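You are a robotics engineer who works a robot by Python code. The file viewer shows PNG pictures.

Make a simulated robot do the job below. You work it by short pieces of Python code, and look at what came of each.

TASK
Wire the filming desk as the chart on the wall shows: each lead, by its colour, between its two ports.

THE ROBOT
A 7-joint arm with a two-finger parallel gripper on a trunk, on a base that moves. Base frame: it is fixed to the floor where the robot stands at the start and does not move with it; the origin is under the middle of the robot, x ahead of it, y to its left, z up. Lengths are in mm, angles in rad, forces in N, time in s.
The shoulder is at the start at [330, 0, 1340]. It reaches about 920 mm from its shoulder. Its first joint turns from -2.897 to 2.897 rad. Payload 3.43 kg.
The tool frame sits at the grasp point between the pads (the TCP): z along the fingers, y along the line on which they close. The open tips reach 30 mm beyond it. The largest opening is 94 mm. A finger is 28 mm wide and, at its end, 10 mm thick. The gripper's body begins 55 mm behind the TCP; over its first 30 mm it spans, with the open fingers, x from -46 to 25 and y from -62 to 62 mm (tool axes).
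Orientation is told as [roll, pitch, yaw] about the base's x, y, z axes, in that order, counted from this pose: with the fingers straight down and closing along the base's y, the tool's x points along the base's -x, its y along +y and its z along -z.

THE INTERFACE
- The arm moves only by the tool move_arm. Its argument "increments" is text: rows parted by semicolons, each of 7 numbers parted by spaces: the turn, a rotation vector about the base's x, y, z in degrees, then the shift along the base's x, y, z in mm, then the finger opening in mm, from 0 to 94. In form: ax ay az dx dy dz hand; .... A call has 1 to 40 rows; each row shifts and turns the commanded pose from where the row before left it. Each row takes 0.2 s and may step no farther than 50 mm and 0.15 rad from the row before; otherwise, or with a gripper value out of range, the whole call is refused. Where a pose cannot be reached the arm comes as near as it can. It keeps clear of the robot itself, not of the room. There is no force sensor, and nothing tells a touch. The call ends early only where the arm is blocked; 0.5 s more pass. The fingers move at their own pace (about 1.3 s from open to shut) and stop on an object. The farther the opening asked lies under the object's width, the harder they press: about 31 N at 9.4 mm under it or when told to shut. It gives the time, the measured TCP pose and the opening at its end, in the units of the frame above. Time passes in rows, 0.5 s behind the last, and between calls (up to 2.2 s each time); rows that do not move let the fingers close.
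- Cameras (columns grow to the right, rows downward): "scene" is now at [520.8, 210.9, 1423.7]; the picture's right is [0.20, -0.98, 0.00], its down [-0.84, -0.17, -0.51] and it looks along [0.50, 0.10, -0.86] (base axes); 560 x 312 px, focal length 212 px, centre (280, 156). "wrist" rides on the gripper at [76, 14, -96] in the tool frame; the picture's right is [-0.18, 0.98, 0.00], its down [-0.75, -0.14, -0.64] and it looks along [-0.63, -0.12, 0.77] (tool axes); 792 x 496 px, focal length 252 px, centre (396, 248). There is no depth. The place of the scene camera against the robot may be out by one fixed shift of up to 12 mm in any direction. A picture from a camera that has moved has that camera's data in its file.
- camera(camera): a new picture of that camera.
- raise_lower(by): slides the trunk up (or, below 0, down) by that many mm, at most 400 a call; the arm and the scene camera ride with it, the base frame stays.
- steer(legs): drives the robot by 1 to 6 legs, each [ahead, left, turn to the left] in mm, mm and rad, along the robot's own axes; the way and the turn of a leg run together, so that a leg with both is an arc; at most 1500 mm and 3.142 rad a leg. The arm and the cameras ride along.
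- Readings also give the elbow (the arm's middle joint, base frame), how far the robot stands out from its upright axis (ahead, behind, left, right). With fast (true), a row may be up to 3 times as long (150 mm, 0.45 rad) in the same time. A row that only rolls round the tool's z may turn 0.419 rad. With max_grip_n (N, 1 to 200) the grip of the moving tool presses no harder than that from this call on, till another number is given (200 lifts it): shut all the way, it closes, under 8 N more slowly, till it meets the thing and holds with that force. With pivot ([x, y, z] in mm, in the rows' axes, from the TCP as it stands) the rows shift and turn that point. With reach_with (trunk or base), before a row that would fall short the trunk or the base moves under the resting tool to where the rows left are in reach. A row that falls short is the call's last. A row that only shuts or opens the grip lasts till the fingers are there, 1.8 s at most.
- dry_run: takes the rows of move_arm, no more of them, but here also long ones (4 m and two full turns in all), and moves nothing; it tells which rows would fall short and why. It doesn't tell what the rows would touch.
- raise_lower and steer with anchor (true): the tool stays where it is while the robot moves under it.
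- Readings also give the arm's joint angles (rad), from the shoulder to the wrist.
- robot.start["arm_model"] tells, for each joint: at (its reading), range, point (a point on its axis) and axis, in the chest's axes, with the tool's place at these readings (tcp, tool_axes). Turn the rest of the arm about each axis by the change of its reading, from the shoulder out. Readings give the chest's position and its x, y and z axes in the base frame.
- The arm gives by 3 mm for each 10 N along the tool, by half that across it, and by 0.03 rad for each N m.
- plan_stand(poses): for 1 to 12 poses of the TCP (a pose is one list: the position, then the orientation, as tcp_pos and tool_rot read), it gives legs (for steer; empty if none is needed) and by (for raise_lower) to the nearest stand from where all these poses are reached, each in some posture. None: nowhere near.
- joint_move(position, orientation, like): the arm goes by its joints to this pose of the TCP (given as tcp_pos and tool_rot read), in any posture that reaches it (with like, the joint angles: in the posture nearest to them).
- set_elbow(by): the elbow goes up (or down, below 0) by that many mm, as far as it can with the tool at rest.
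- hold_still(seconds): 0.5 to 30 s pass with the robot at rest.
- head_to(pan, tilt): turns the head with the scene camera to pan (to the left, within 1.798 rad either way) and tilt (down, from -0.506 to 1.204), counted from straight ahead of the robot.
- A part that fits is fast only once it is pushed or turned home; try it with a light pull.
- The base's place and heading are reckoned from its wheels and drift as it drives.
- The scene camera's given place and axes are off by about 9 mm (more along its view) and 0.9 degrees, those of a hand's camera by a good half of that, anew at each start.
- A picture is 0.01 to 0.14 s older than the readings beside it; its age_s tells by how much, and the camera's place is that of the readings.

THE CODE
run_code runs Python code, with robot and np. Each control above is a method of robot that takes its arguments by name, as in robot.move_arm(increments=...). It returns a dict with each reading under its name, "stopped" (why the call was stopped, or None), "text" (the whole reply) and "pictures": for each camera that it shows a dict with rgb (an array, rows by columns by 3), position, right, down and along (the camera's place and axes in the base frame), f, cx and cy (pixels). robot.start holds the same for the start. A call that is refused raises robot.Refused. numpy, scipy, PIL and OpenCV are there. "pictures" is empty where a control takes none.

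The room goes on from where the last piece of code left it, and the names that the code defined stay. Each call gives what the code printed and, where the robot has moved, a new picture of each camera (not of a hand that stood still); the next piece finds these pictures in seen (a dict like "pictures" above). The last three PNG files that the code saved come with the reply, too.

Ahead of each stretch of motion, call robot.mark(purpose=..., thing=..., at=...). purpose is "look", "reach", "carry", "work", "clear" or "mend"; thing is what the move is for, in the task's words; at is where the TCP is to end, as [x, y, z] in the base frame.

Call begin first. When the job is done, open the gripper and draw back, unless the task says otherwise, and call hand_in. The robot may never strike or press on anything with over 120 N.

Request:
begin()

```text
The code runs in /workdir/runs/start0.
time_s: 0.0
tcp_pos: [706.0, -164.2, 988.6]
tool_rot: [0.0, 0.0, 0.0]
gripper_width: 94.1
joint angles: [-0.604, 1.058, 1.546, 1.857, -1.08, -1.731, -1.206]
elbow: [619.3, 151.9, 1158.1]
trunk travel left (down, up): [-535.0, 75.0]
robot x, y, heading: [0.0, -3.2, -0.004]
stands out: [813.0, 450.0, 290.0, 290.0]
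chest position: [330.4, -0.3, 1340.4]
chest axes: [[1.0, 0.0, -0.0002], [0.0, 1.0, 0.0], [0.0002, 0.0, 1.0]]
head pan, tilt: [0.199, 1.035]
at 0 s; pictures: scene, wrist
```

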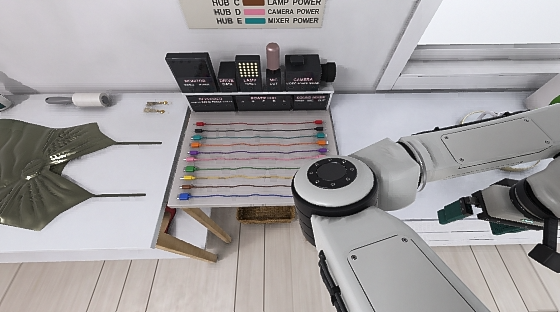

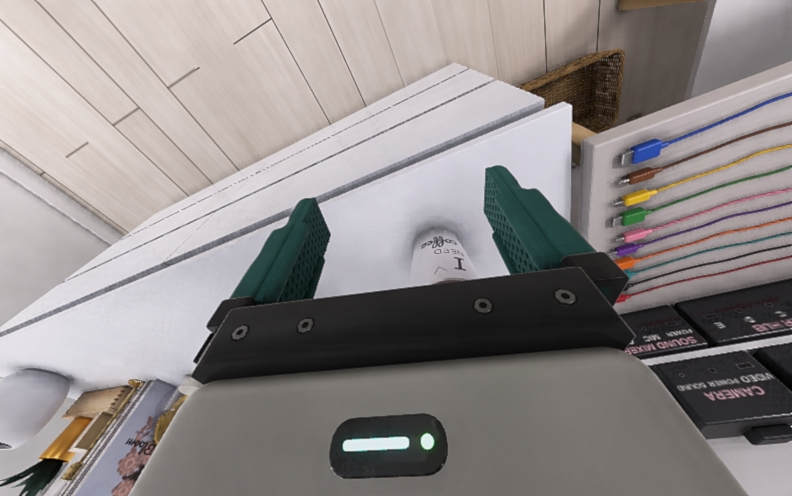

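```python
from PIL import Image
import cv2, json
s=robot.start
for k,v in s.items():
    if k not in('pictures',): print(k, v)
for k,p in s['pictures'].items():
    print(k,{a:b for a,b in p.items() if a!='rgb'})
def crop(p,box,sc,name):
    im=Image.fromarray(p['rgb'] if isinstance(p,dict) else p).crop(box)
    im=im.resize((int(im.width*sc),int(im.height*sc)),Image.LANCZOS); im.save(name); return im
crop(s['pictures']['scene'],(150,0,370,220),5,'a.png')
crop(s['pictures']['wrist'],(560,40,792,460),3,'b.png')
```

```text
stopped None
text time_s: 0.0
tcp_pos: [706.0, -164.2, 988.6]
tool_rot: [0.0, 0.0, 0.0]
gripper_width: 94.1
joint angles: [-0.604, 1.058, 1.546, 1.857, -1.08, -1.731, -1.206]
elbow: [619.3, 151.9, 1158.1]
trunk travel left (down, up): [-535.0, 75.0]
robot x, y, heading: [0.0, -3.2, -0.004]
stands out: [813.0, 450.0, 290.0, 290.0]
chest position: [330.4, -0.3, 1340.4]
chest axes: [[1.0, 0.0, -0.0002], [0.0, 1.0, 0.0], [0.0002, 0.0, 1.0]]
head pan, tilt: [0.199, 1.035]
time_s 0.0
tcp_pos [706.0, -164.2, 988.6]
tool_rot [0.0, 0.0, 0.0]
gripper_width 94.1
joint angles [-0.604, 1.058, 1.546, 1.857, -1.08, -1.731, -1.206]
elbow [619.3, 151.9, 1158.1]
trunk travel left (down, up) [-535.0, 75.0]
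robot x, y, heading [0.0, -3.2, -0.004]
stands out [813.0, 450.0, 290.0, 290.0]
chest position [330.4, -0.3, 1340.4]
chest axes [[1.0, 0.0, -0.0002], [0.0, 1.0, 0.0], [0.0002, 0.0, 1.0]]
head pan, tilt [0.199, 1.035]
arm_model {'at': [-0.60441, 1.05837, 1.54619, 1.8572, -1.08123, -1.73084, -1.20637], 'range': [[-2.86234, 2.86234], [-1.15192, 2.16421], [-2.56563, 2.56563], [0.03491, 2.56563], [-2.86234, 2.86234], [-2.00713, 2.00713], [-3.00197, 3.00197]], 'point': [[-0.3, 0.0, 100.3], [-0.3, 0.0, 0.3], [79.5, 55.1, -54.3], [287.5, 153.1, -180.8], [356.5, 65.2, -181.4], [374.9, -164.2, -145.8], [374.9, -164.2, -215.8]], 'axis': [[0.0002, 0.0, -1.0], [0.5683, -0.8228, 0.0001], [0.7172, 0.4953, -0.4902], [-0.3891, -0.2988, -0.8714], [0.352, -0.9224, 0.1591], [-0.9343, -0.3565, -0.0002], [0.0001, 0.0003, -1.0]], 'slides': [False, False, False, False, False, False, False], 'tcp': [374.9, -164.1, -350.8], 'tool_axes': [[-1.0, -0.0001, -0.0001], [-0.0001, 1.0, 0.0003], [0.0001, 0.0003, -1.0]]}
scene {'position': array([ 520.8,  210.9, 1423.7]), 'right': array([ 0.198 , -0.9802,  0.    ]), 'down': array([-0.8434, -0.1703, -0.5096]), 'along': array([ 0.4996,  0.1009, -0.8604]), 'f': 211.6, 'cx': 280.0, 'cy': 156.0, 'age_s': 0.022}
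wrist {'position': array([ 629.3, -149.4, 1084.4]), 'right': array([ 1.853e-01,  9.827e-01, -2.000e-04]), 'down': array([ 0.7537, -0.1421,  0.6416]), 'along': array([ 0.6305, -0.119 , -0.767 ]), 'f': 252.2, 'cx': 396.0, 'cy': 248.0, 'age_s': 0.028}
at 0 s; pictures: a.png, b.png
```

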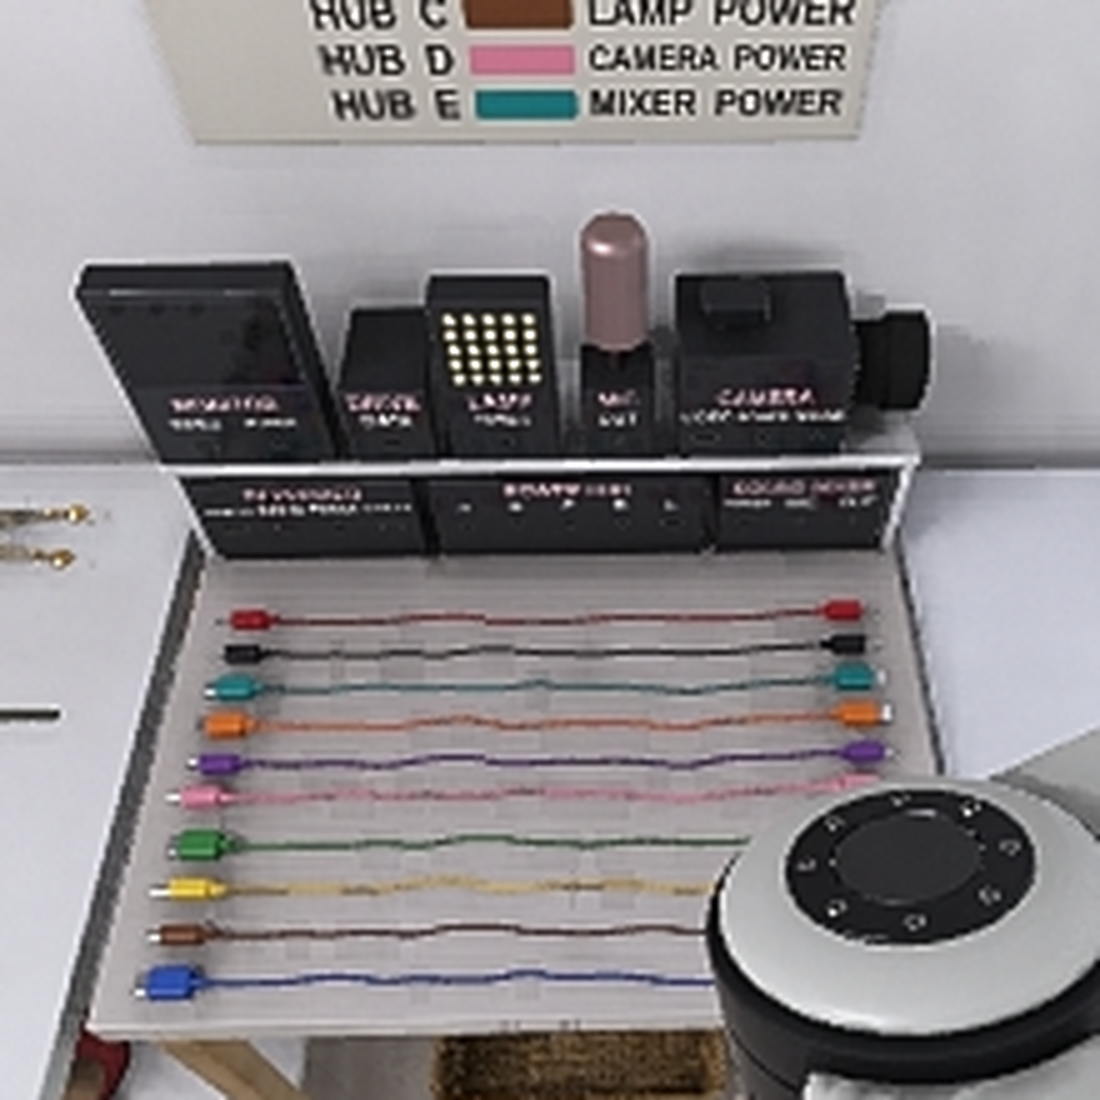

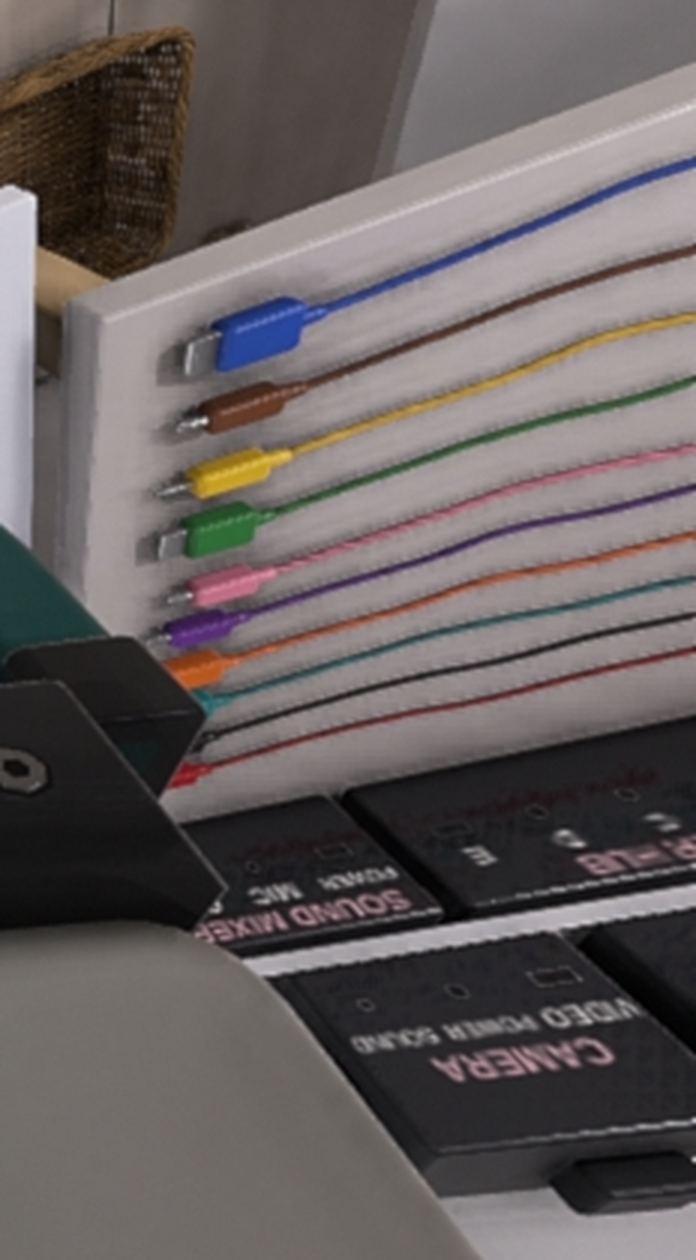

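```python
robot.mark(purpose="look", thing="chart on the wall", at=[706.0,-164.2,988.6])
r=robot.head_to(pan=0.2,tilt=0.45)
print(r['text'])
p=robot.camera(camera='scene')['pictures']['scene']
P_chart=p
print({a:b for a,b in p.items() if a!='rgb'})
crop(p,(160,0,400,312),4,'a.png')
```

```text
time_s: 1.4
tcp_pos: [706.0, -164.2, 988.6]
tool_rot: [0.0, 0.0, 0.0]
gripper_width: 94.1
joint angles: [-0.604, 1.058, 1.546, 1.857, -1.08, -1.731, -1.206]
elbow: [619.3, 151.9, 1158.1]
trunk travel left (down, up): [-535.0, 75.0]
robot x, y, heading: [0.0, -3.2, -0.004]
stands out: [813.0, 450.0, 290.0, 290.0]
chest position: [330.4, -0.3, 1340.4]
chest axes: [[1.0, 0.0, -0.0002], [0.0, 1.0, 0.0], [0.0002, 0.0, 1.0]]
head pan, tilt: [0.199, 0.45]
{'position': array([ 554.3,  217.7, 1482.3]), 'right': array([ 0.198 , -0.9802,  0.    ]), 'down': array([-0.4266, -0.0861, -0.9003]), 'along': array([ 0.8825,  0.1782, -0.4352]), 'f': 211.6, 'cx': 280.0, 'cy': 156.0, 'age_s': 0.041}
at 1 s; pictures: scene, wrist, a.png
```

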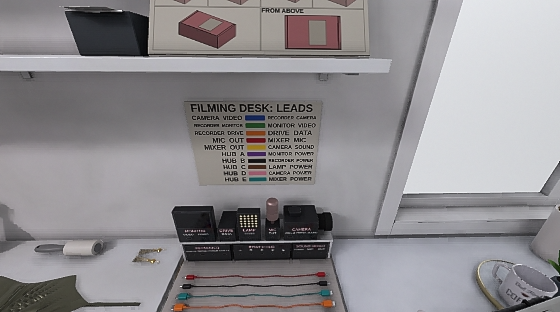

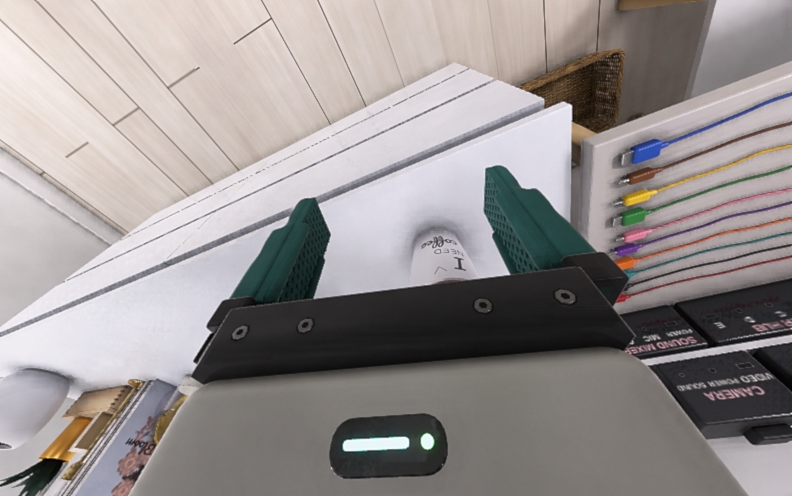

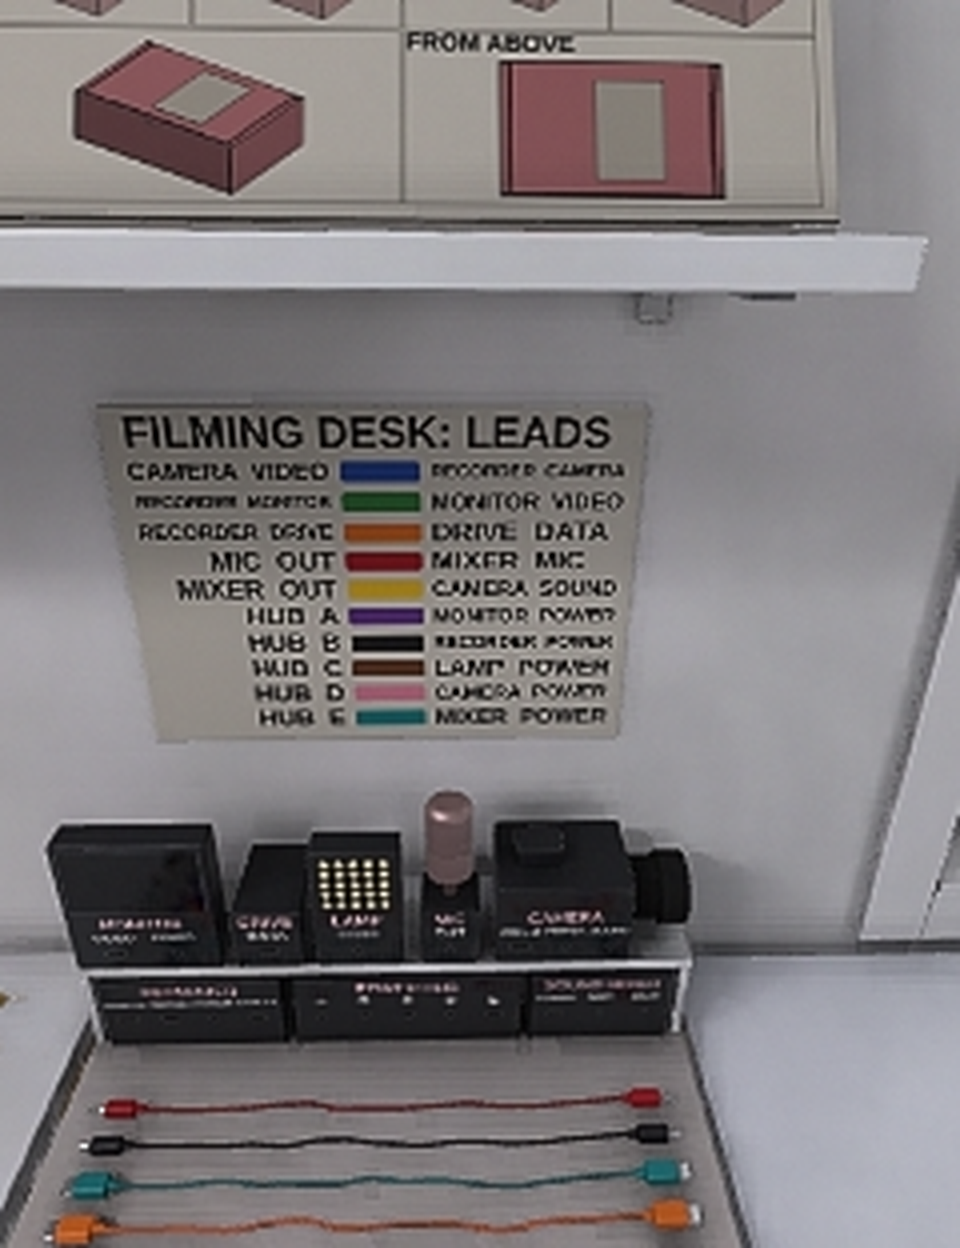

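```python
S0=robot.start['pictures']['scene']; W0=robot.start['pictures']['wrist']
def ray(p,u,v):
    d=np.array(p['along'])+np.array(p['right'])*(u-p['cx'])/p['f']+np.array(p['down'])*(v-p['cy'])/p['f']
    return np.array(p['position'],float),d/np.linalg.norm(d)
def proj(p,X):
    d=np.asarray(X,float)-np.array(p['position'])
    z=d@np.array(p['along'])
    return np.stack([p['cx']+p['f']*(d@np.array(p['right']))/z,p['cy']+p['f']*(d@np.array(p['down']))/z],-1)
def tri(obs):
    A=np.zeros((3,3));b=np.zeros(3)
    for p,u,v in obs:
        o,d=ray(p,u,v);M=np.eye(3)-np.outer(d,d);A+=M;b+=M@o
    X=np.linalg.solve(A,b)
    return X,[np.round(proj(p,X)-[u,v],1) for p,u,v in obs]
def onz(p,u,v,z):
    o,d=ray(p,u,v);return o+d*(z-o[2])/d[2]
np.set_printoptions(precision=2,suppress=True,linewidth=150)
# purple right plug, orange, red
print(tri([(S0,150+866/5,752/5),(W0,560+200/3,40+630/3)]))
print(tri([(S0,150+858/5,713/5),(W0,560+192/3,40+668/3)]))
print(tri([(S0,150+843/5,610/5),(W0,560+178/3,40+776/3)]))
# camera video port, hub E
print(tri([(S0,150+706/5,437/5),(W0,560+553/3,40+977/3)]))
print(tri([(S0,150+670/5,505/5),(W0,560+478/3,40+855/3)]))
print(tri([(S0,150+620/5,505/5),(W0,560+568/3,40+838/3)]))
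```

```text
(array([932.75, 141.79, 799.96]), [array([-0.2,  0.5]), array([-0.3,  1.2])])
(array([964.69, 150.74, 797.52]), [array([-0.4,  0.8]), array([-0.4,  1.9])])
(array([1053.3 ,  171.75,  801.69]), [array([-0.4,  0.7]), array([-0.4,  1.7])])
(array([1095.  ,  288.65,  910.86]), [array([-0.4,  0.7]), array([-0.4,  1.8])])
(array([1092.94,  312.05,  844.94]), [array([-0.2,  0.4]), array([-0.3,  1. ])])
(array([1083.39,  348.72,  845.93]), [array([-0.3,  0.6]), array([-0.4,  1.5])])
at 1 s; pictures: none, as the robot has not moved
```

```python
def s5(u,v): return (150+u/5,v/5)
for n,(u,v) in dict(FL=(88,1030),BL=(213,558),BR=(885,548),F2=(700,1022)).items():
    print(n,onz(S0,*s5(u,v),790))
L=dict(red=(250,619),black=(243,654),teal=(236,687),orange=(226,724),purple=(219,763),pink=(204,797),green=(199,845),yellow=(192,888),brown=(181,935),blue=(172,983))
for n,(u,v) in L.items(): print(n,onz(S0,*s5(u,v),798))
R_=dict(red=(843,610),black=(848,644),teal=(855,677),orange=(858,713),purple=(866,752))
for n,(u,v) in R_.items(): print(n,onz(S0,*s5(u,v),798))
def w3(u,v): return (560+u/3,40+v/3)
for n,(u,v) in dict(blue=(260,333),brown=(243,405),yellow=(230,473),green=(220,528),pink=(225,585),purple=(200,630),corner=(105,320),edge=(690,105)).items():
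    print(n,onz(W0,*w3(u,v),798 if n not in('corner','edge') else 790))
```

```text
FL [646.87 586.5  790.  ]
BL [1021.04  666.32  790.  ]
BR [1137.46  143.63  790.  ]
F2 [725.8  221.03 790.  ]
red [962.86 608.45 798.  ]
black [930.68 600.74 798.  ]
teal [901.51 594.04 798.  ]
orange [869.82 588.33 798.  ]
purple [838.34 580.16 798.  ]
pink [810.81 579.27 798.  ]
green [775.78 567.55 798.  ]
yellow [745.59 559.15 798.  ]
brown [713.7  552.48 798.  ]
blue [682.96 544.64 798.  ]
red [1060.28  170.28  798.  ]
black [1028.57  163.16  798.  ]
teal [999.32 154.99 798.  ]
orange [968.04 149.68 798.  ]
purple [936.26 140.93 798.  ]
blue [777.53 108.31 798.  ]
brown [807.33 114.12 798.  ]
yellow [839.45 121.61 798.  ]
green [868.67 128.63 798.  ]
pink [903.89 143.92 798.  ]
purple [932.18 143.23 798.  ]
corner [765.41  55.54 790.  ]
edge [727.56 219.68 790.  ]
at 1 s; pictures: none, as the robot has not moved
```

```python
from scipy.spatial.transform import Rotation as Rot
PSI=0.217
def Rz(a): return Rot.from_euler('z',a).as_matrix()
def Ry(a): return Rot.from_euler('y',a).as_matrix()
def toD(X): return Rz(-PSI)@np.asarray(X,float)
def frD(X): return Rz(PSI)@np.asarray(X,float)
for n,(u,v,z) in dict(lt_front=(152,250,790),lt_front2=(152,250,750),lt_back=(190,108,790),lt_back2=(190,108,750),leg=(217,260,0),leg2=(230,240,0),cab=(430,222,790),cabb=(430,245,0),wall=(400,93,790)).items():
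    print(n,toD(onz(S0,u,v,z)))
R0=np.diag([-1.,1,-1])
def Rtool(yaw,tilt): return Rz(yaw)@Ry(-tilt)@R0
def rpy(R): return Rot.from_matrix(R@R0.T).as_euler('xyz')
def Rof(rot): return Rot.from_euler('xyz',rot).as_matrix()@R0
print(Rtool(0,0.5))
poses=[]
th=np.radians(28)
for x in (784,1072):
    poses.append(list(frD([x,375,818]))+list(rpy(Rtool(PSI+np.pi/2,th))))
    poses.append(list(frD([x,-50,818]))+list(rpy(Rtool(PSI-np.pi/2,th))))
for y in (-60,400):
    for z in (850,935):
        poses.append(list(frD([1108,y,z]))+list(rpy(Rtool(PSI,th))))
print(robot.plan_stand(poses=[[float(a) for a in p] for p in poses])['text'])
crop(W0,(190,150,650,400),3,'a.png')
crop(S0,(400,130,560,290),6,'b.png')
```

```text
lt_front [634.54 445.19 790.  ]
lt_front2 [639.62 467.36 750.  ]
lt_back [1160.02  445.02  790.  ]
lt_back2 [1198.27  467.19  750.  ]
leg [671.96 473.39   0.  ]
leg2 [784.79 406.37   0.  ]
cab [ 696.2  -349.45  790.  ]
cabb [ 733.13 -848.53    0.  ]
wall [1229.75 -425.35  790.  ]
[[-0.88  0.    0.48]
 [ 0.    1.    0.  ]
 [-0.48  0.   -0.88]]
legs: [[225.0, 225.0, 0.0]]
by: -100.0
at 1 s; pictures: scene, wrist, a.png, b.png
```

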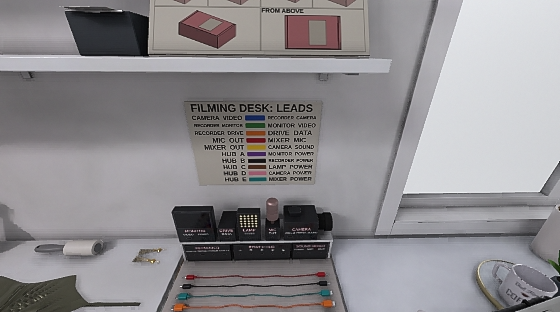

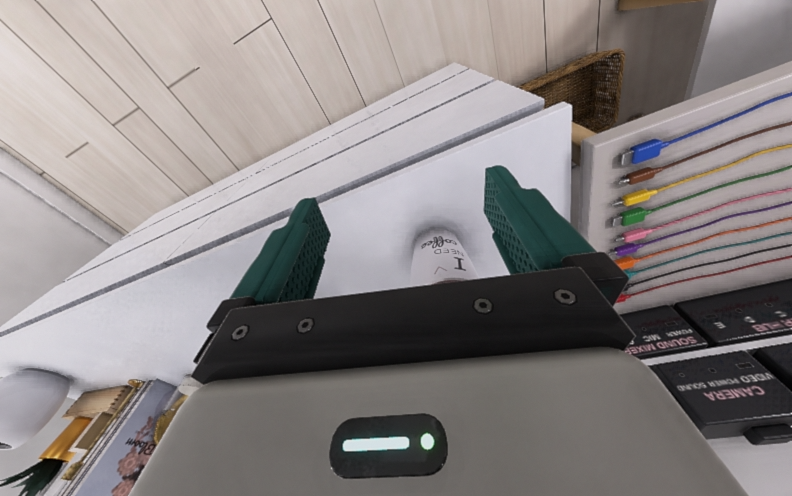

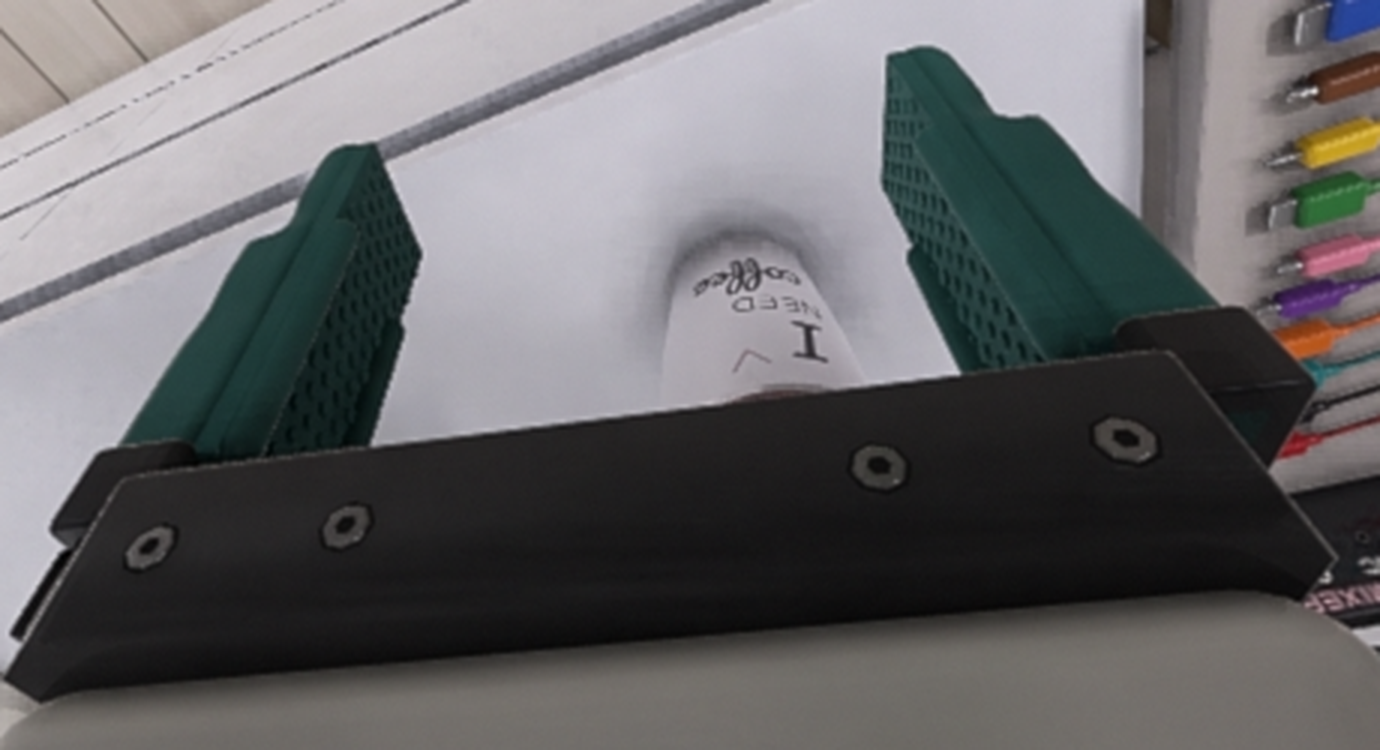

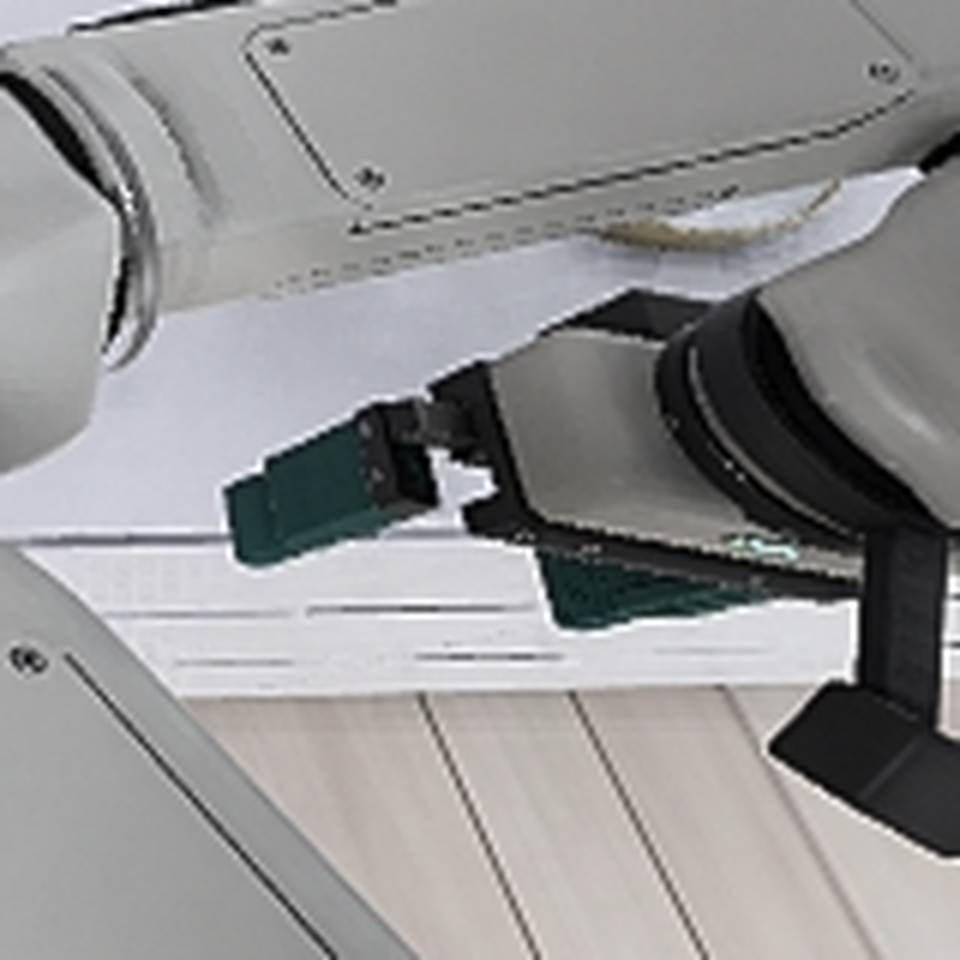

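```python
AM=robot.start['arm_model']
q0=np.array(AM['at']);PT=np.array(AM['point']);AX=np.array(AM['axis']);AX/=np.linalg.norm(AX,axis=1)[:,None];RNG=np.array(AM['range'])
T0=np.eye(4);T0[:3,:3]=np.array(AM['tool_axes']).T;T0[:3,3]=AM['tcp']
def fk(q,allp=False):
    T=np.eye(4);pts=[];axs=[]
    for i in range(7):
        pts.append(T[:3,:3]@PT[i]+T[:3,3]);axs.append(T[:3,:3]@AX[i])
        R=Rot.from_rotvec(AX[i]*(q[i]-q0[i])).as_matrix()
        M=np.eye(4);M[:3,:3]=R;M[:3,3]=PT[i]-R@PT[i];T=T@M
    T=T@T0
    return (T,np.array(pts),np.array(axs)) if allp else T
def ik(p,R,q,it=100):
    q=q.copy();mid=RNG.mean(1);half=(RNG[:,1]-RNG[:,0])/2
    for k in range(it):
        T,pts,axs=fk(q,True)
        e=np.r_[(p-T[:3,3])/300,Rot.from_matrix(R@T[:3,:3].T).as_rotvec()]
        J=np.vstack([np.cross(axs,T[:3,3]-pts).T/300,axs.T])
        Ji=J.T@np.linalg.inv(J@J.T+1e-3*np.eye(6))
        g=-((q-mid)/half)**5*0.2
        dq=Ji@e+(np.eye(7)-Ji@J)@g
        q=np.clip(q+dq*min(1,0.3/np.abs(dq).max()),RNG[:,0],RNG[:,1])
    return q,np.linalg.norm(e),pts[3]
th=np.radians(28)
tests=[([784,375,818],np.pi/2),([1072,375,818],np.pi/2),([1108,400,850],0),([1108,400,935],0),([1108,-60,935],0),([1108,-60,850],0),([1072,-50,818],-np.pi/2),([784,-50,818],-np.pi/2)]
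for sh in ([540,130,1340],[540,130,1240],[500,130,1200],[500,130,1240]):
    print(sh);q=q0.copy()
    for p,yw in tests:
        q,e,el=ik(np.array(p,float)-sh,Rtool(yw,th),q0)
        print('  ',p,q,round(e,3),(el+sh).round())
```

```text
[540, 130, 1340]
   [784, 375, 818] [-1.89  0.88  2.07  1.95 -0.29 -1.61 -1.88] 0.0 [ 486.  402. 1091.]
   [1072, 375, 818] [-0.85  0.88  1.27  0.95 -0.36 -1.44 -1.71] 0.0 [ 761.  327. 1114.]
   [1108, 400, 850] [-1.15  0.83  1.23  1.01 -0.89 -0.95  0.25] 0.0 [ 688.  372. 1099.]
   [1108, 400, 935] [-1.22  0.96  1.3   1.22 -0.95 -1.09  0.1 ] 0.0 [ 681.  407. 1134.]
   [1108, -60, 935] [-0.42  1.04  1.47  1.43 -0.62 -1.32 -1.02] 0.0 [ 849.  228. 1156.]
   [1108, -60, 850] [-0.38  0.82  1.33  1.27 -0.41 -1.21 -0.88] 0.0 [ 810.  199. 1093.]
   [1072, -50, 818] [-0.43  0.77  1.23  0.9  -1.24 -1.13  1.3 ] 0.0 [ 798.  210. 1083.]
   [784, -50, 818] [-1.18  0.79  2.19  1.9  -0.9  -0.99  0.61] 0.0 [ 662.  348. 1064.]
[540, 130, 1240]
   [784, 375, 818] [-1.72  1.19  2.01  2.14 -0.59 -1.7  -2.12] 0.0 [ 525.  469. 1086.]
   [1072, 375, 818] [-0.94  1.16  1.57  1.17 -0.72 -1.55 -1.87] 0.0 [ 770.  383. 1092.]
   [1108, 400, 850] [-1.22  0.98  1.31  1.25 -0.97 -1.11  0.07] 0.0 [ 681.  413. 1043.]
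   [1108, 400, 935] [-1.25  1.16  1.35  1.35 -1.1  -1.19 -0.04] 0.0 [ 684.  443. 1098.]
   [1108, -60, 935] [-0.43  1.32  1.54  1.53 -0.87 -1.37 -1.14] 0.0 [ 882.  244. 1148.]
   [1108, -60, 850] [-0.42  1.08  1.49  1.45 -0.66 -1.33 -1.05] 0.0 [ 855.  231. 1069.]
   [1072, -50, 818] [-0.54  0.92  1.36  1.18 -1.32 -1.23  1.07] 0.0 [ 816.  254. 1022.]
   [784, -50, 818] [-1.08  0.93  2.04  2.15 -0.98 -1.14  0.39] 0.0 [ 704.  368. 1004.]
[500, 130, 1200]
   [784, 375, 818] [-1.55  1.32  1.93  2.1  -0.77 -1.69 -2.2 ] 0.0 [ 541.  485. 1094.]
   [1072, 375, 818] [-0.84  1.26  1.55  1.03 -0.81 -1.54 -1.83] 0.0 [ 764.  367. 1086.]
   [1108, 400, 850] [-1.11  1.08  1.26  1.13 -1.03 -1.12  0.07] 0.0 [ 681.  411. 1036.]
   [1108, 400, 935] [-1.13  1.24  1.29  1.22 -1.15 -1.21 -0.01] 0.0 [ 684.  434. 1089.]
   [1108, -60, 935] [-0.38  1.38  1.48  1.39 -0.95 -1.36 -1.03] 0.0 [ 852.  230. 1132.]
   [1108, -60, 850] [-0.37  1.18  1.44  1.33 -0.76 -1.31 -0.98] 0.0 [ 835.  219. 1063.]
   [1072, -50, 818] [-0.46  1.02  1.3   1.05 -1.4  -1.27  1.11] 0.0 [ 804.  239. 1014.]
   [784, -50, 818] [-1.    0.97  1.87  2.12 -1.1  -1.21  0.41] 0.0 [691. 363. 981.]
[500, 130, 1240]
   [784, 375, 818] [-1.6   1.18  1.95  2.04 -0.64 -1.7  -2.12] 0.0 [ 525.  469. 1086.]
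   [1072, 375, 818] [-0.81  1.15  1.46  0.96 -0.68 -1.51 -1.78] 0.0 [ 761.  351. 1093.]
   [1108, 400, 850] [-1.08  1.01  1.24  1.06 -0.99 -1.07  0.13] 0.0 [ 681.  397. 1054.]
   [1108, 400, 935] [-1.12  1.16  1.28  1.18 -1.09 -1.17  0.02] 0.0 [ 682.  425. 1103.]
   [1108, -60, 935] [-0.38  1.29  1.47  1.37 -0.86 -1.34 -1.01] 0.0 [ 846.  226. 1140.]
   [1108, -60, 850] [-0.36  1.08  1.4   1.28 -0.66 -1.28 -0.93] 0.0 [ 822.  210. 1070.]
   [1072, -50, 818] [-0.42  0.95  1.26  0.97 -1.36 -1.24  1.19] 0.0 [ 796.  225. 1035.]
   [784, -50, 818] [-1.07  0.88  1.93  2.05 -1.04 -1.19  0.52] 0.0 [665. 355. 993.]
at 1 s; pictures: none, as the robot has not moved
```

```python
tgt=frD([200,130,0])[:2]-np.array([0,-3.2]); tgt=Rz(0.004)[:2,:2]@tgt
w=PSI+0.004
V=np.array([[np.sin(w)/w,-(1-np.cos(w))/w],[(1-np.cos(w))/w,np.sin(w)/w]])
al=np.linalg.solve(V,tgt);print(al)
robot.mark(purpose="reach", thing="filming desk", at=[float(a) for a in frD([906,-31,988])])
r=robot.steer(legs=[[float(al[0]),float(al[1]),w]]);print(r['text'])
r=robot.head_to(pan=0.05,tilt=1.0)
S1=robot.camera(camera='scene')['pictures']['scene'];W1=robot.camera(camera='wrist')['pictures']['wrist'];r1=r
print({a:b for a,b in S1.items() if a!='rgb'});print({a:b for a,b in W1.items() if a!='rgb'})
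crop(S1,(150,20,410,260),5,'a.png')
```

```text
[185.16 154.76]
time_s: 3.7
tcp_pos: [888.5, 169.7, 988.1]
tool_rot: [0.0, 0.002, 0.23]
gripper_width: 94.1
joint angles: [-0.604, 1.058, 1.546, 1.857, -1.082, -1.731, -1.206]
elbow: [733.1, 459.9, 1158.5]
trunk travel left (down, up): [-535.0, 75.0]
robot x, y, heading: [165.0, 164.4, 0.233]
stands out: [813.0, 450.0, 319.0, 313.0]
chest position: [487.7, 244.9, 1340.4]
chest axes: [[0.9735, 0.2286, -0.0004], [-0.2286, 0.9735, -0.0001], [0.0003, 0.0002, 1.0]]
head pan, tilt: [0.199, 0.45]
{'position': array([ 631. ,  481.5, 1426.6]), 'right': array([ 0.28, -0.96,  0.  ]), 'down': array([-0.81, -0.23, -0.54]), 'along': array([ 0.52,  0.15, -0.84]), 'f': 211.6, 'cx': 280.0, 'cy': 156.0, 'age_s': 0.038}
{'position': array([ 811.9,  165.6, 1085.1]), 'right': array([-0.05,  1.  ,  0.  ]), 'down': array([0.77, 0.03, 0.64]), 'along': array([ 0.64,  0.03, -0.77]), 'f': 252.2, 'cx': 396.0, 'cy': 248.0, 'age_s': 0.043}
at 5 s; pictures: scene, wrist, a.png
```

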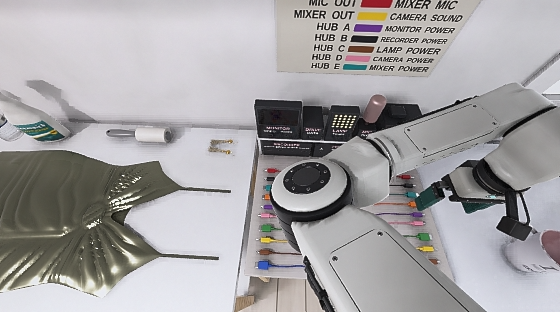

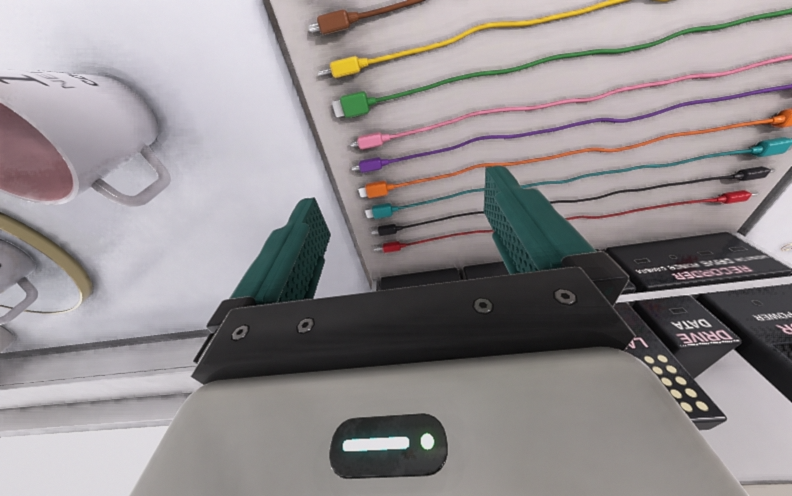

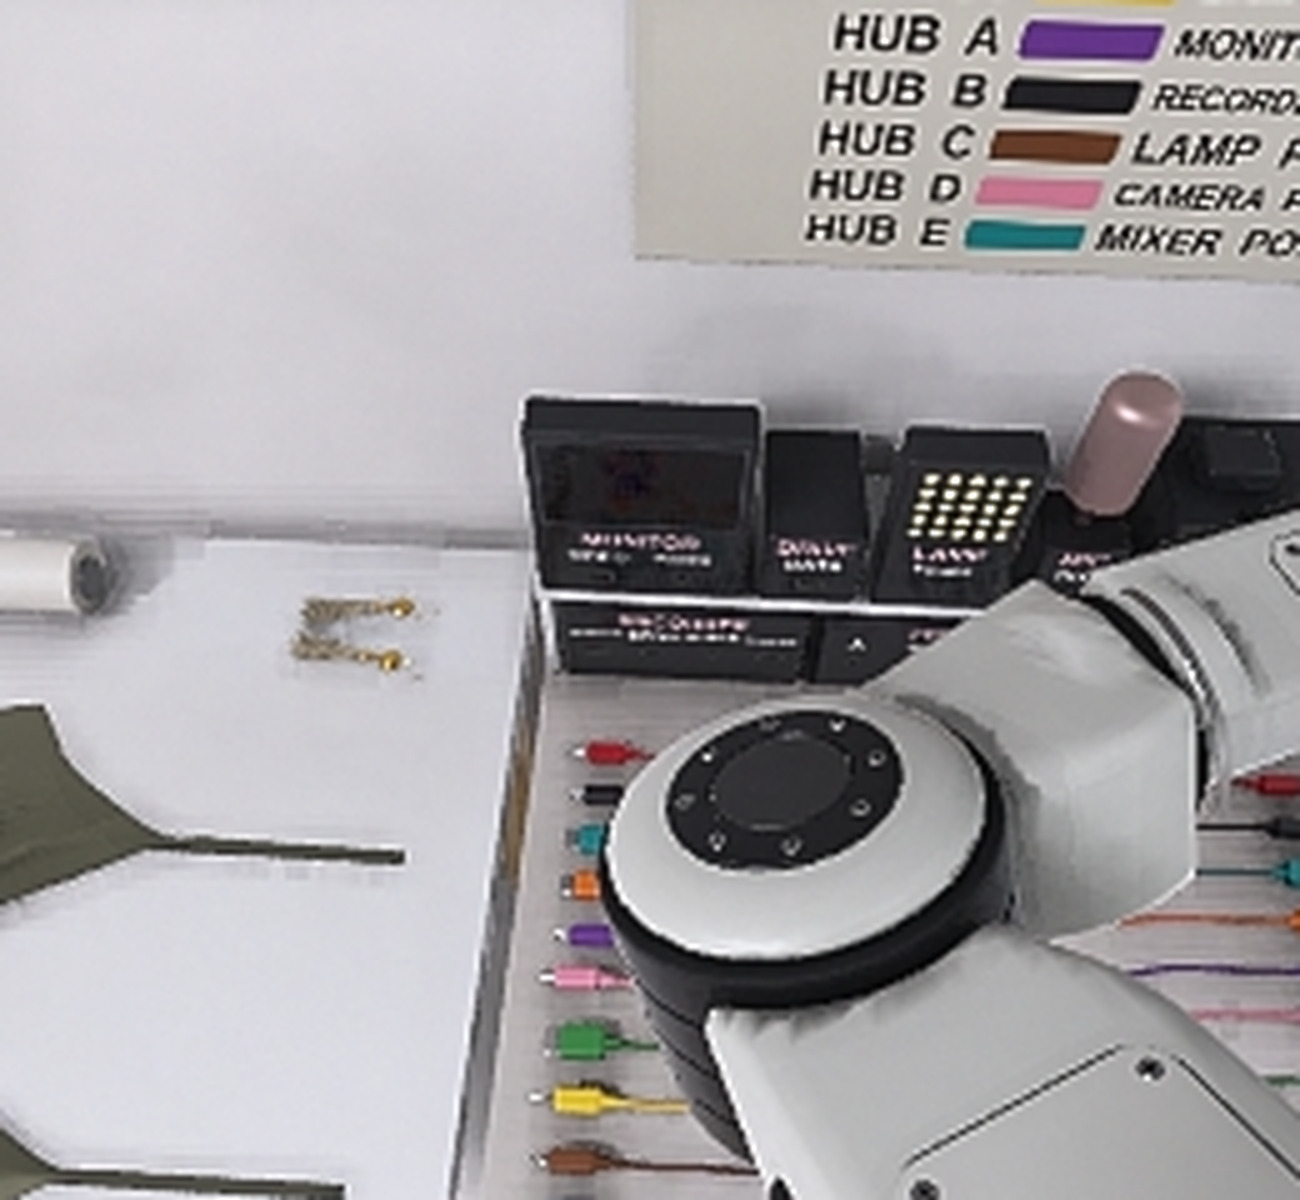

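```python
from scipy.interpolate import PchipInterpolator
from scipy.spatial.transform import Slerp
LOG=[]
class ST: pass
st=ST()
st.r=r1; st.p=np.array(r1['tcp_pos'],float); st.R=Rof(r1['tool_rot']); st.g=94.0
def meas(r=None):
    r=r or st.r
    return toD(r['tcp_pos']),Rz(-PSI)@Rof(r['tool_rot'])
def cmdD(): return toD(st.p),Rz(-PSI)@st.R
def ytr(R):
    # yaw, tilt, roll (roll about the plug axis) of a desk-frame tool rotation
    y=R[:,1]; yaw=np.arctan2(-y[0],y[1]); roll=np.arcsin(y[2])
    M=(Rz(yaw)@Rot.from_euler('x',roll).as_matrix()).T@R
    return np.degrees([yaw,np.arctan2(M[0,2],-M[2,2]),roll])
def RD(yaw,tilt,roll=0): return Rz(np.radians(yaw))@Rot.from_euler('x',np.radians(roll)).as_matrix()@Ry(-np.radians(tilt))@R0
def mkrows(wps,v=40.,w=0.13,ease=True,hold=0):
    # wps: list of (posD, (yaw,tilt,roll), opening)
    p0,Rc=cmdD()
    K=[np.r_[p0,ytr(Rc),st.g]]+[np.r_[p,a,(st.g if g is None else g)] for p,a,g in wps]
    K=np.array(K,float)
    d=[max(np.linalg.norm(K[i+1,:3]-K[i,:3])/v,np.radians(np.linalg.norm(K[i+1,3:6]-K[i,3:6]))/w,1e-3) for i in range(len(K)-1)]
    s=np.r_[0,np.cumsum(d)];f=PchipInterpolator(s,K) if len(K)>2 else (lambda t:K[0]+np.outer(t/s[-1],K[1]-K[0]))
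    n=max(1,int(np.ceil(s[-1])))+(1 if ease and s[-1]>1.5 else 0)
    while True:
        wts=np.ones(n)
        if ease and n>=3: wts[0]=0.6;wts[-1]=0.4
        t=np.cumsum(wts)/wts.sum()*s[-1]
        Q=f(t);Q[-1]=K[-1];rows=[];pp,RR=st.p.copy(),st.R.copy();ok=True
        for k in Q:
            p=frD(k[:3]);R=Rz(PSI)@RD(*k[3:6])
            rv=Rot.from_matrix(R@RR.T).as_rotvec();dp=p-pp
            if np.linalg.norm(rv)>0.148 or np.linalg.norm(dp)>49.5: ok=False;break
            rows.append(np.r_[np.degrees(rv),dp,np.clip(k[6],0,94)]);pp,RR=p,R
        if ok:break
        n+=1
    for i in range(hold): rows.append(np.r_[np.zeros(6),K[-1,6]])
    return rows,pp,RR,K[-1,6]
def txt(rows): return '; '.join(' '.join('%.4f'%a for a in r) for r in rows)
def status():
    p,R=meas();pc,Rc=cmdD()
    print('t',st.r['time_s'],'tcpD',p,ytr(R),'err',p-pc,ytr(R)-ytr(Rc),'grip',st.r['gripper_width'],'stop',st.r['stopped'],'q',st.r['joint angles'])
def go(wps,v=40.,w=0.13,hold=0,dry=False,quiet=False,**kw):
    rows,pp,RR,g=mkrows(wps,v,w,hold=hold)
    if dry:
        print(len(rows),robot.dry_run(increments=txt(rows[:40]))['text']);return
    for i in range(0,len(rows),40):
        r=robot.move_arm(increments=txt(rows[i:i+40]),**kw);st.r=r
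        if r['stopped']: break
    st.p,st.R,st.g=pp,RR,g
    if r['stopped']:
        print('STOPPED',r['text']); st.p=np.array(r['tcp_pos'],float); st.R=Rof(r['tool_rot'])
    if not quiet: status()
    return r
def snap(tag,n=1):
    ps=[robot.camera(camera='wrist')['pictures']['wrist'] for i in range(n)]
    p=dict(ps[-1]);p['rgb']=np.mean([a['rgb'] for a in ps],0).round().astype(np.uint8);p['f32']=np.mean([a['rgb'] for a in ps],0).astype(np.float32)
    p['tag']=tag;p['tcp']=np.array(st.r['tcp_pos'],float);p['rot']=np.array(st.r['tool_rot'],float);p['grip']=st.r['gripper_width'];p['cmd']=(st.p.copy(),st.R.copy());p['q']=st.r['joint angles']
    LOG.append(p);return p
def mark(purpose,thing,pD): robot.mark(purpose=purpose,thing=thing,at=[round(float(a),1) for a in frD(pD)])
def show(p,name,box=None,sc=2,gain=1.0,gamma=1.0):
    a=p['f32'] if 'f32' in p else p['rgb'].astype(np.float32)
    a=np.clip(255*(a*gain/255)**gamma,0,255).astype(np.uint8)
    im=Image.fromarray(a)
    if box: im=im.crop(box)
    im.resize((int(im.width*sc),int(im.height*sc)),Image.BICUBIC).rotate(180).save(name)
snap('w1',4)
mark('look','ports of the mixer and camera',[1045,0,930])
go([([1045,0,930],(0,30,0),94)],hold=1)
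p=snap('s1',4);print(st.r.keys(),st.r['pictures'].keys())
show(p,'a.png',(100,40,792,400),2,gamma=0.7)
```

```text
t 7.3 tcpD [1044.14   -1.13  928.8 ] [-0.4  29.85  0.2 ] err [-0.86 -1.13 -1.2 ] [-0.4  -0.15  0.2 ] grip 94.1 stop None q [-0.644, 1.052, 1.644, 1.7, -0.583, -1.33, -1.115]
dict_keys(['stopped', 'text', 'time_s', 'tcp_pos', 'tool_rot', 'gripper_width', 'joint angles', 'elbow', "joints allow a turn about the tool's z of", 'trunk travel left (down, up)', 'robot x, y, heading', 'stands out', 'chest position', 'chest axes', 'head pan, tilt', 'pictures']) dict_keys([])
at 7 s; pictures: scene, wrist, a.png
```

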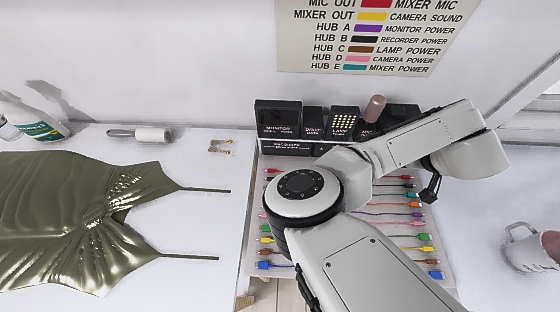

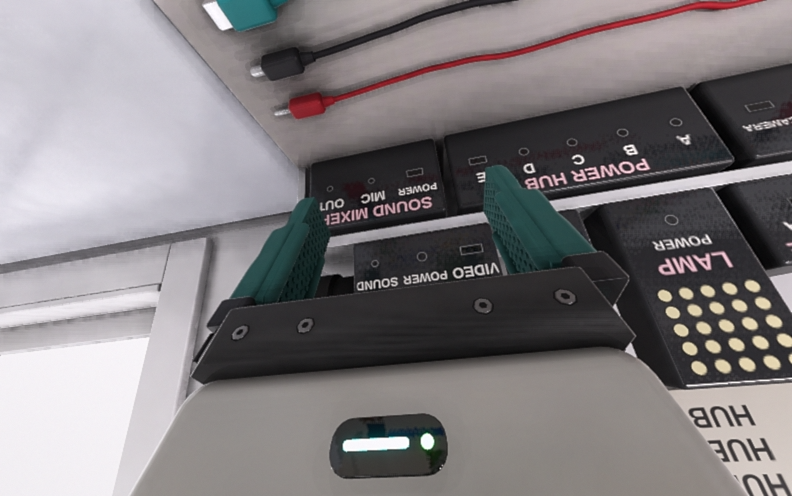

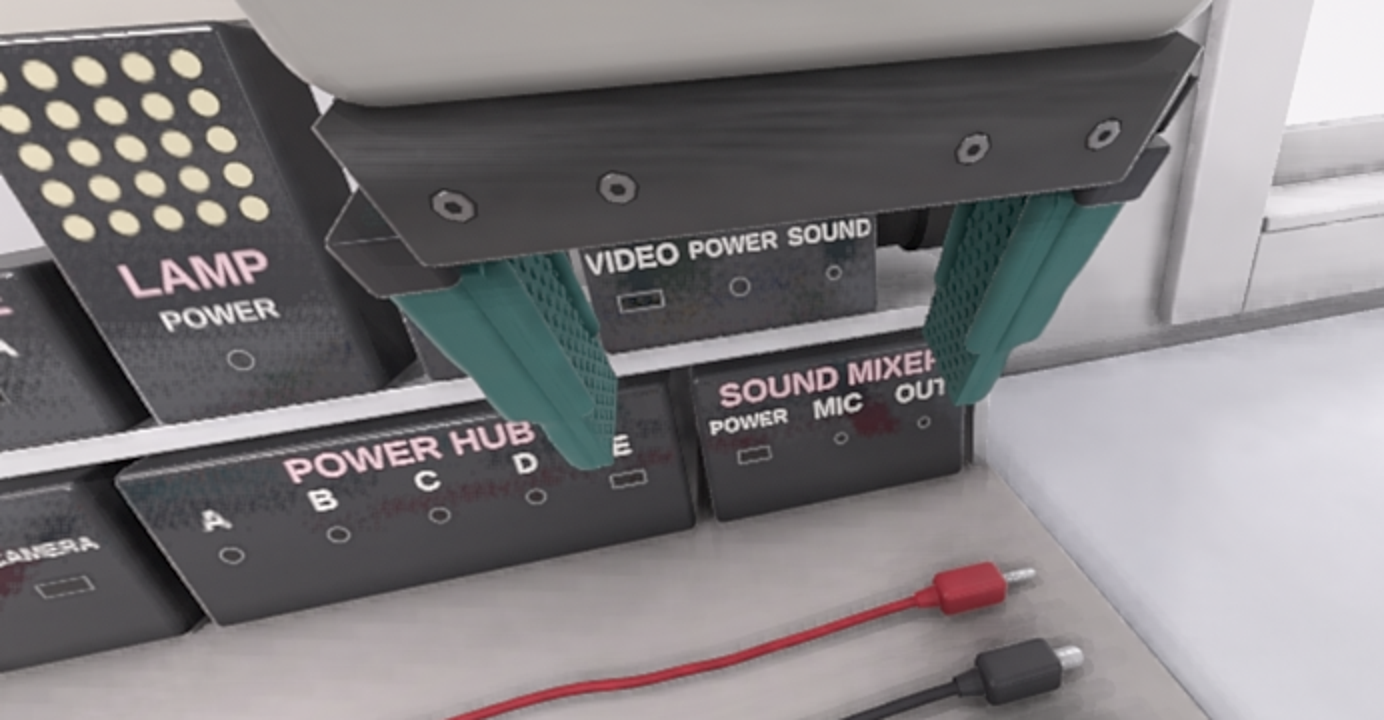

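```python
mark('look','ports of the hub, lamp and mic',[1048,135,925])
go([([1048,135,925],(0,30,0),94)],hold=1)
p=snap('s2',6);show(p,'a.png',(0,0,792,400),2,gamma=0.7)
mark('look','ports of the recorder, drive and monitor',[1048,290,918])
go([([1048,290,918],(12,30,0),94)],hold=1)
p=snap('s3',6);show(p,'b.png',(0,0,792,400),2,gamma=0.7)
print(st.r['text'])
```

```text
t 8.6 tcpD [1049.21  133.33  923.2 ] [-0.43 29.85  0.15] err [ 1.21 -1.67 -1.8 ] [-0.43 -0.15  0.15] grip 94.1 stop None q [-0.969, 1.112, 1.742, 1.731, -0.684, -1.147, -0.908]
t 10.1 tcpD [1049.07  291.06  914.8 ] [12.03 29.79 -0.1 ] err [ 1.07  1.06 -3.2 ] [ 0.03 -0.21 -0.1 ] grip 94.1 stop None q [-1.213, 1.155, 1.766, 1.616, -0.77, -1.021, -0.81]
time_s: 10.1
tcp_pos: [961.8, 510.1, 914.8]
tool_rot: [-0.002, -0.52, 0.428]
gripper_width: 94.1
joint angles: [-1.213, 1.155, 1.766, 1.616, -0.77, -1.021, -0.81]
elbow: [568.4, 570.0, 1184.3]
joints allow a turn about the tool's z of: [1.222, -2.967]
trunk travel left (down, up): [-535.0, 75.0]
robot x, y, heading: [164.5, 171.5, 0.229]
stands out: [890.0, 450.0, 381.0, 312.0]
chest position: [486.5, 243.6, 1339.4]
chest axes: [[0.9737, 0.228, -0.0002], [-0.228, 0.9737, -0.0001], [0.0002, 0.0001, 1.0]]
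head pan, tilt: [0.049, 1.0]
at 10 s; pictures: scene, wrist, a.png, b.png
```

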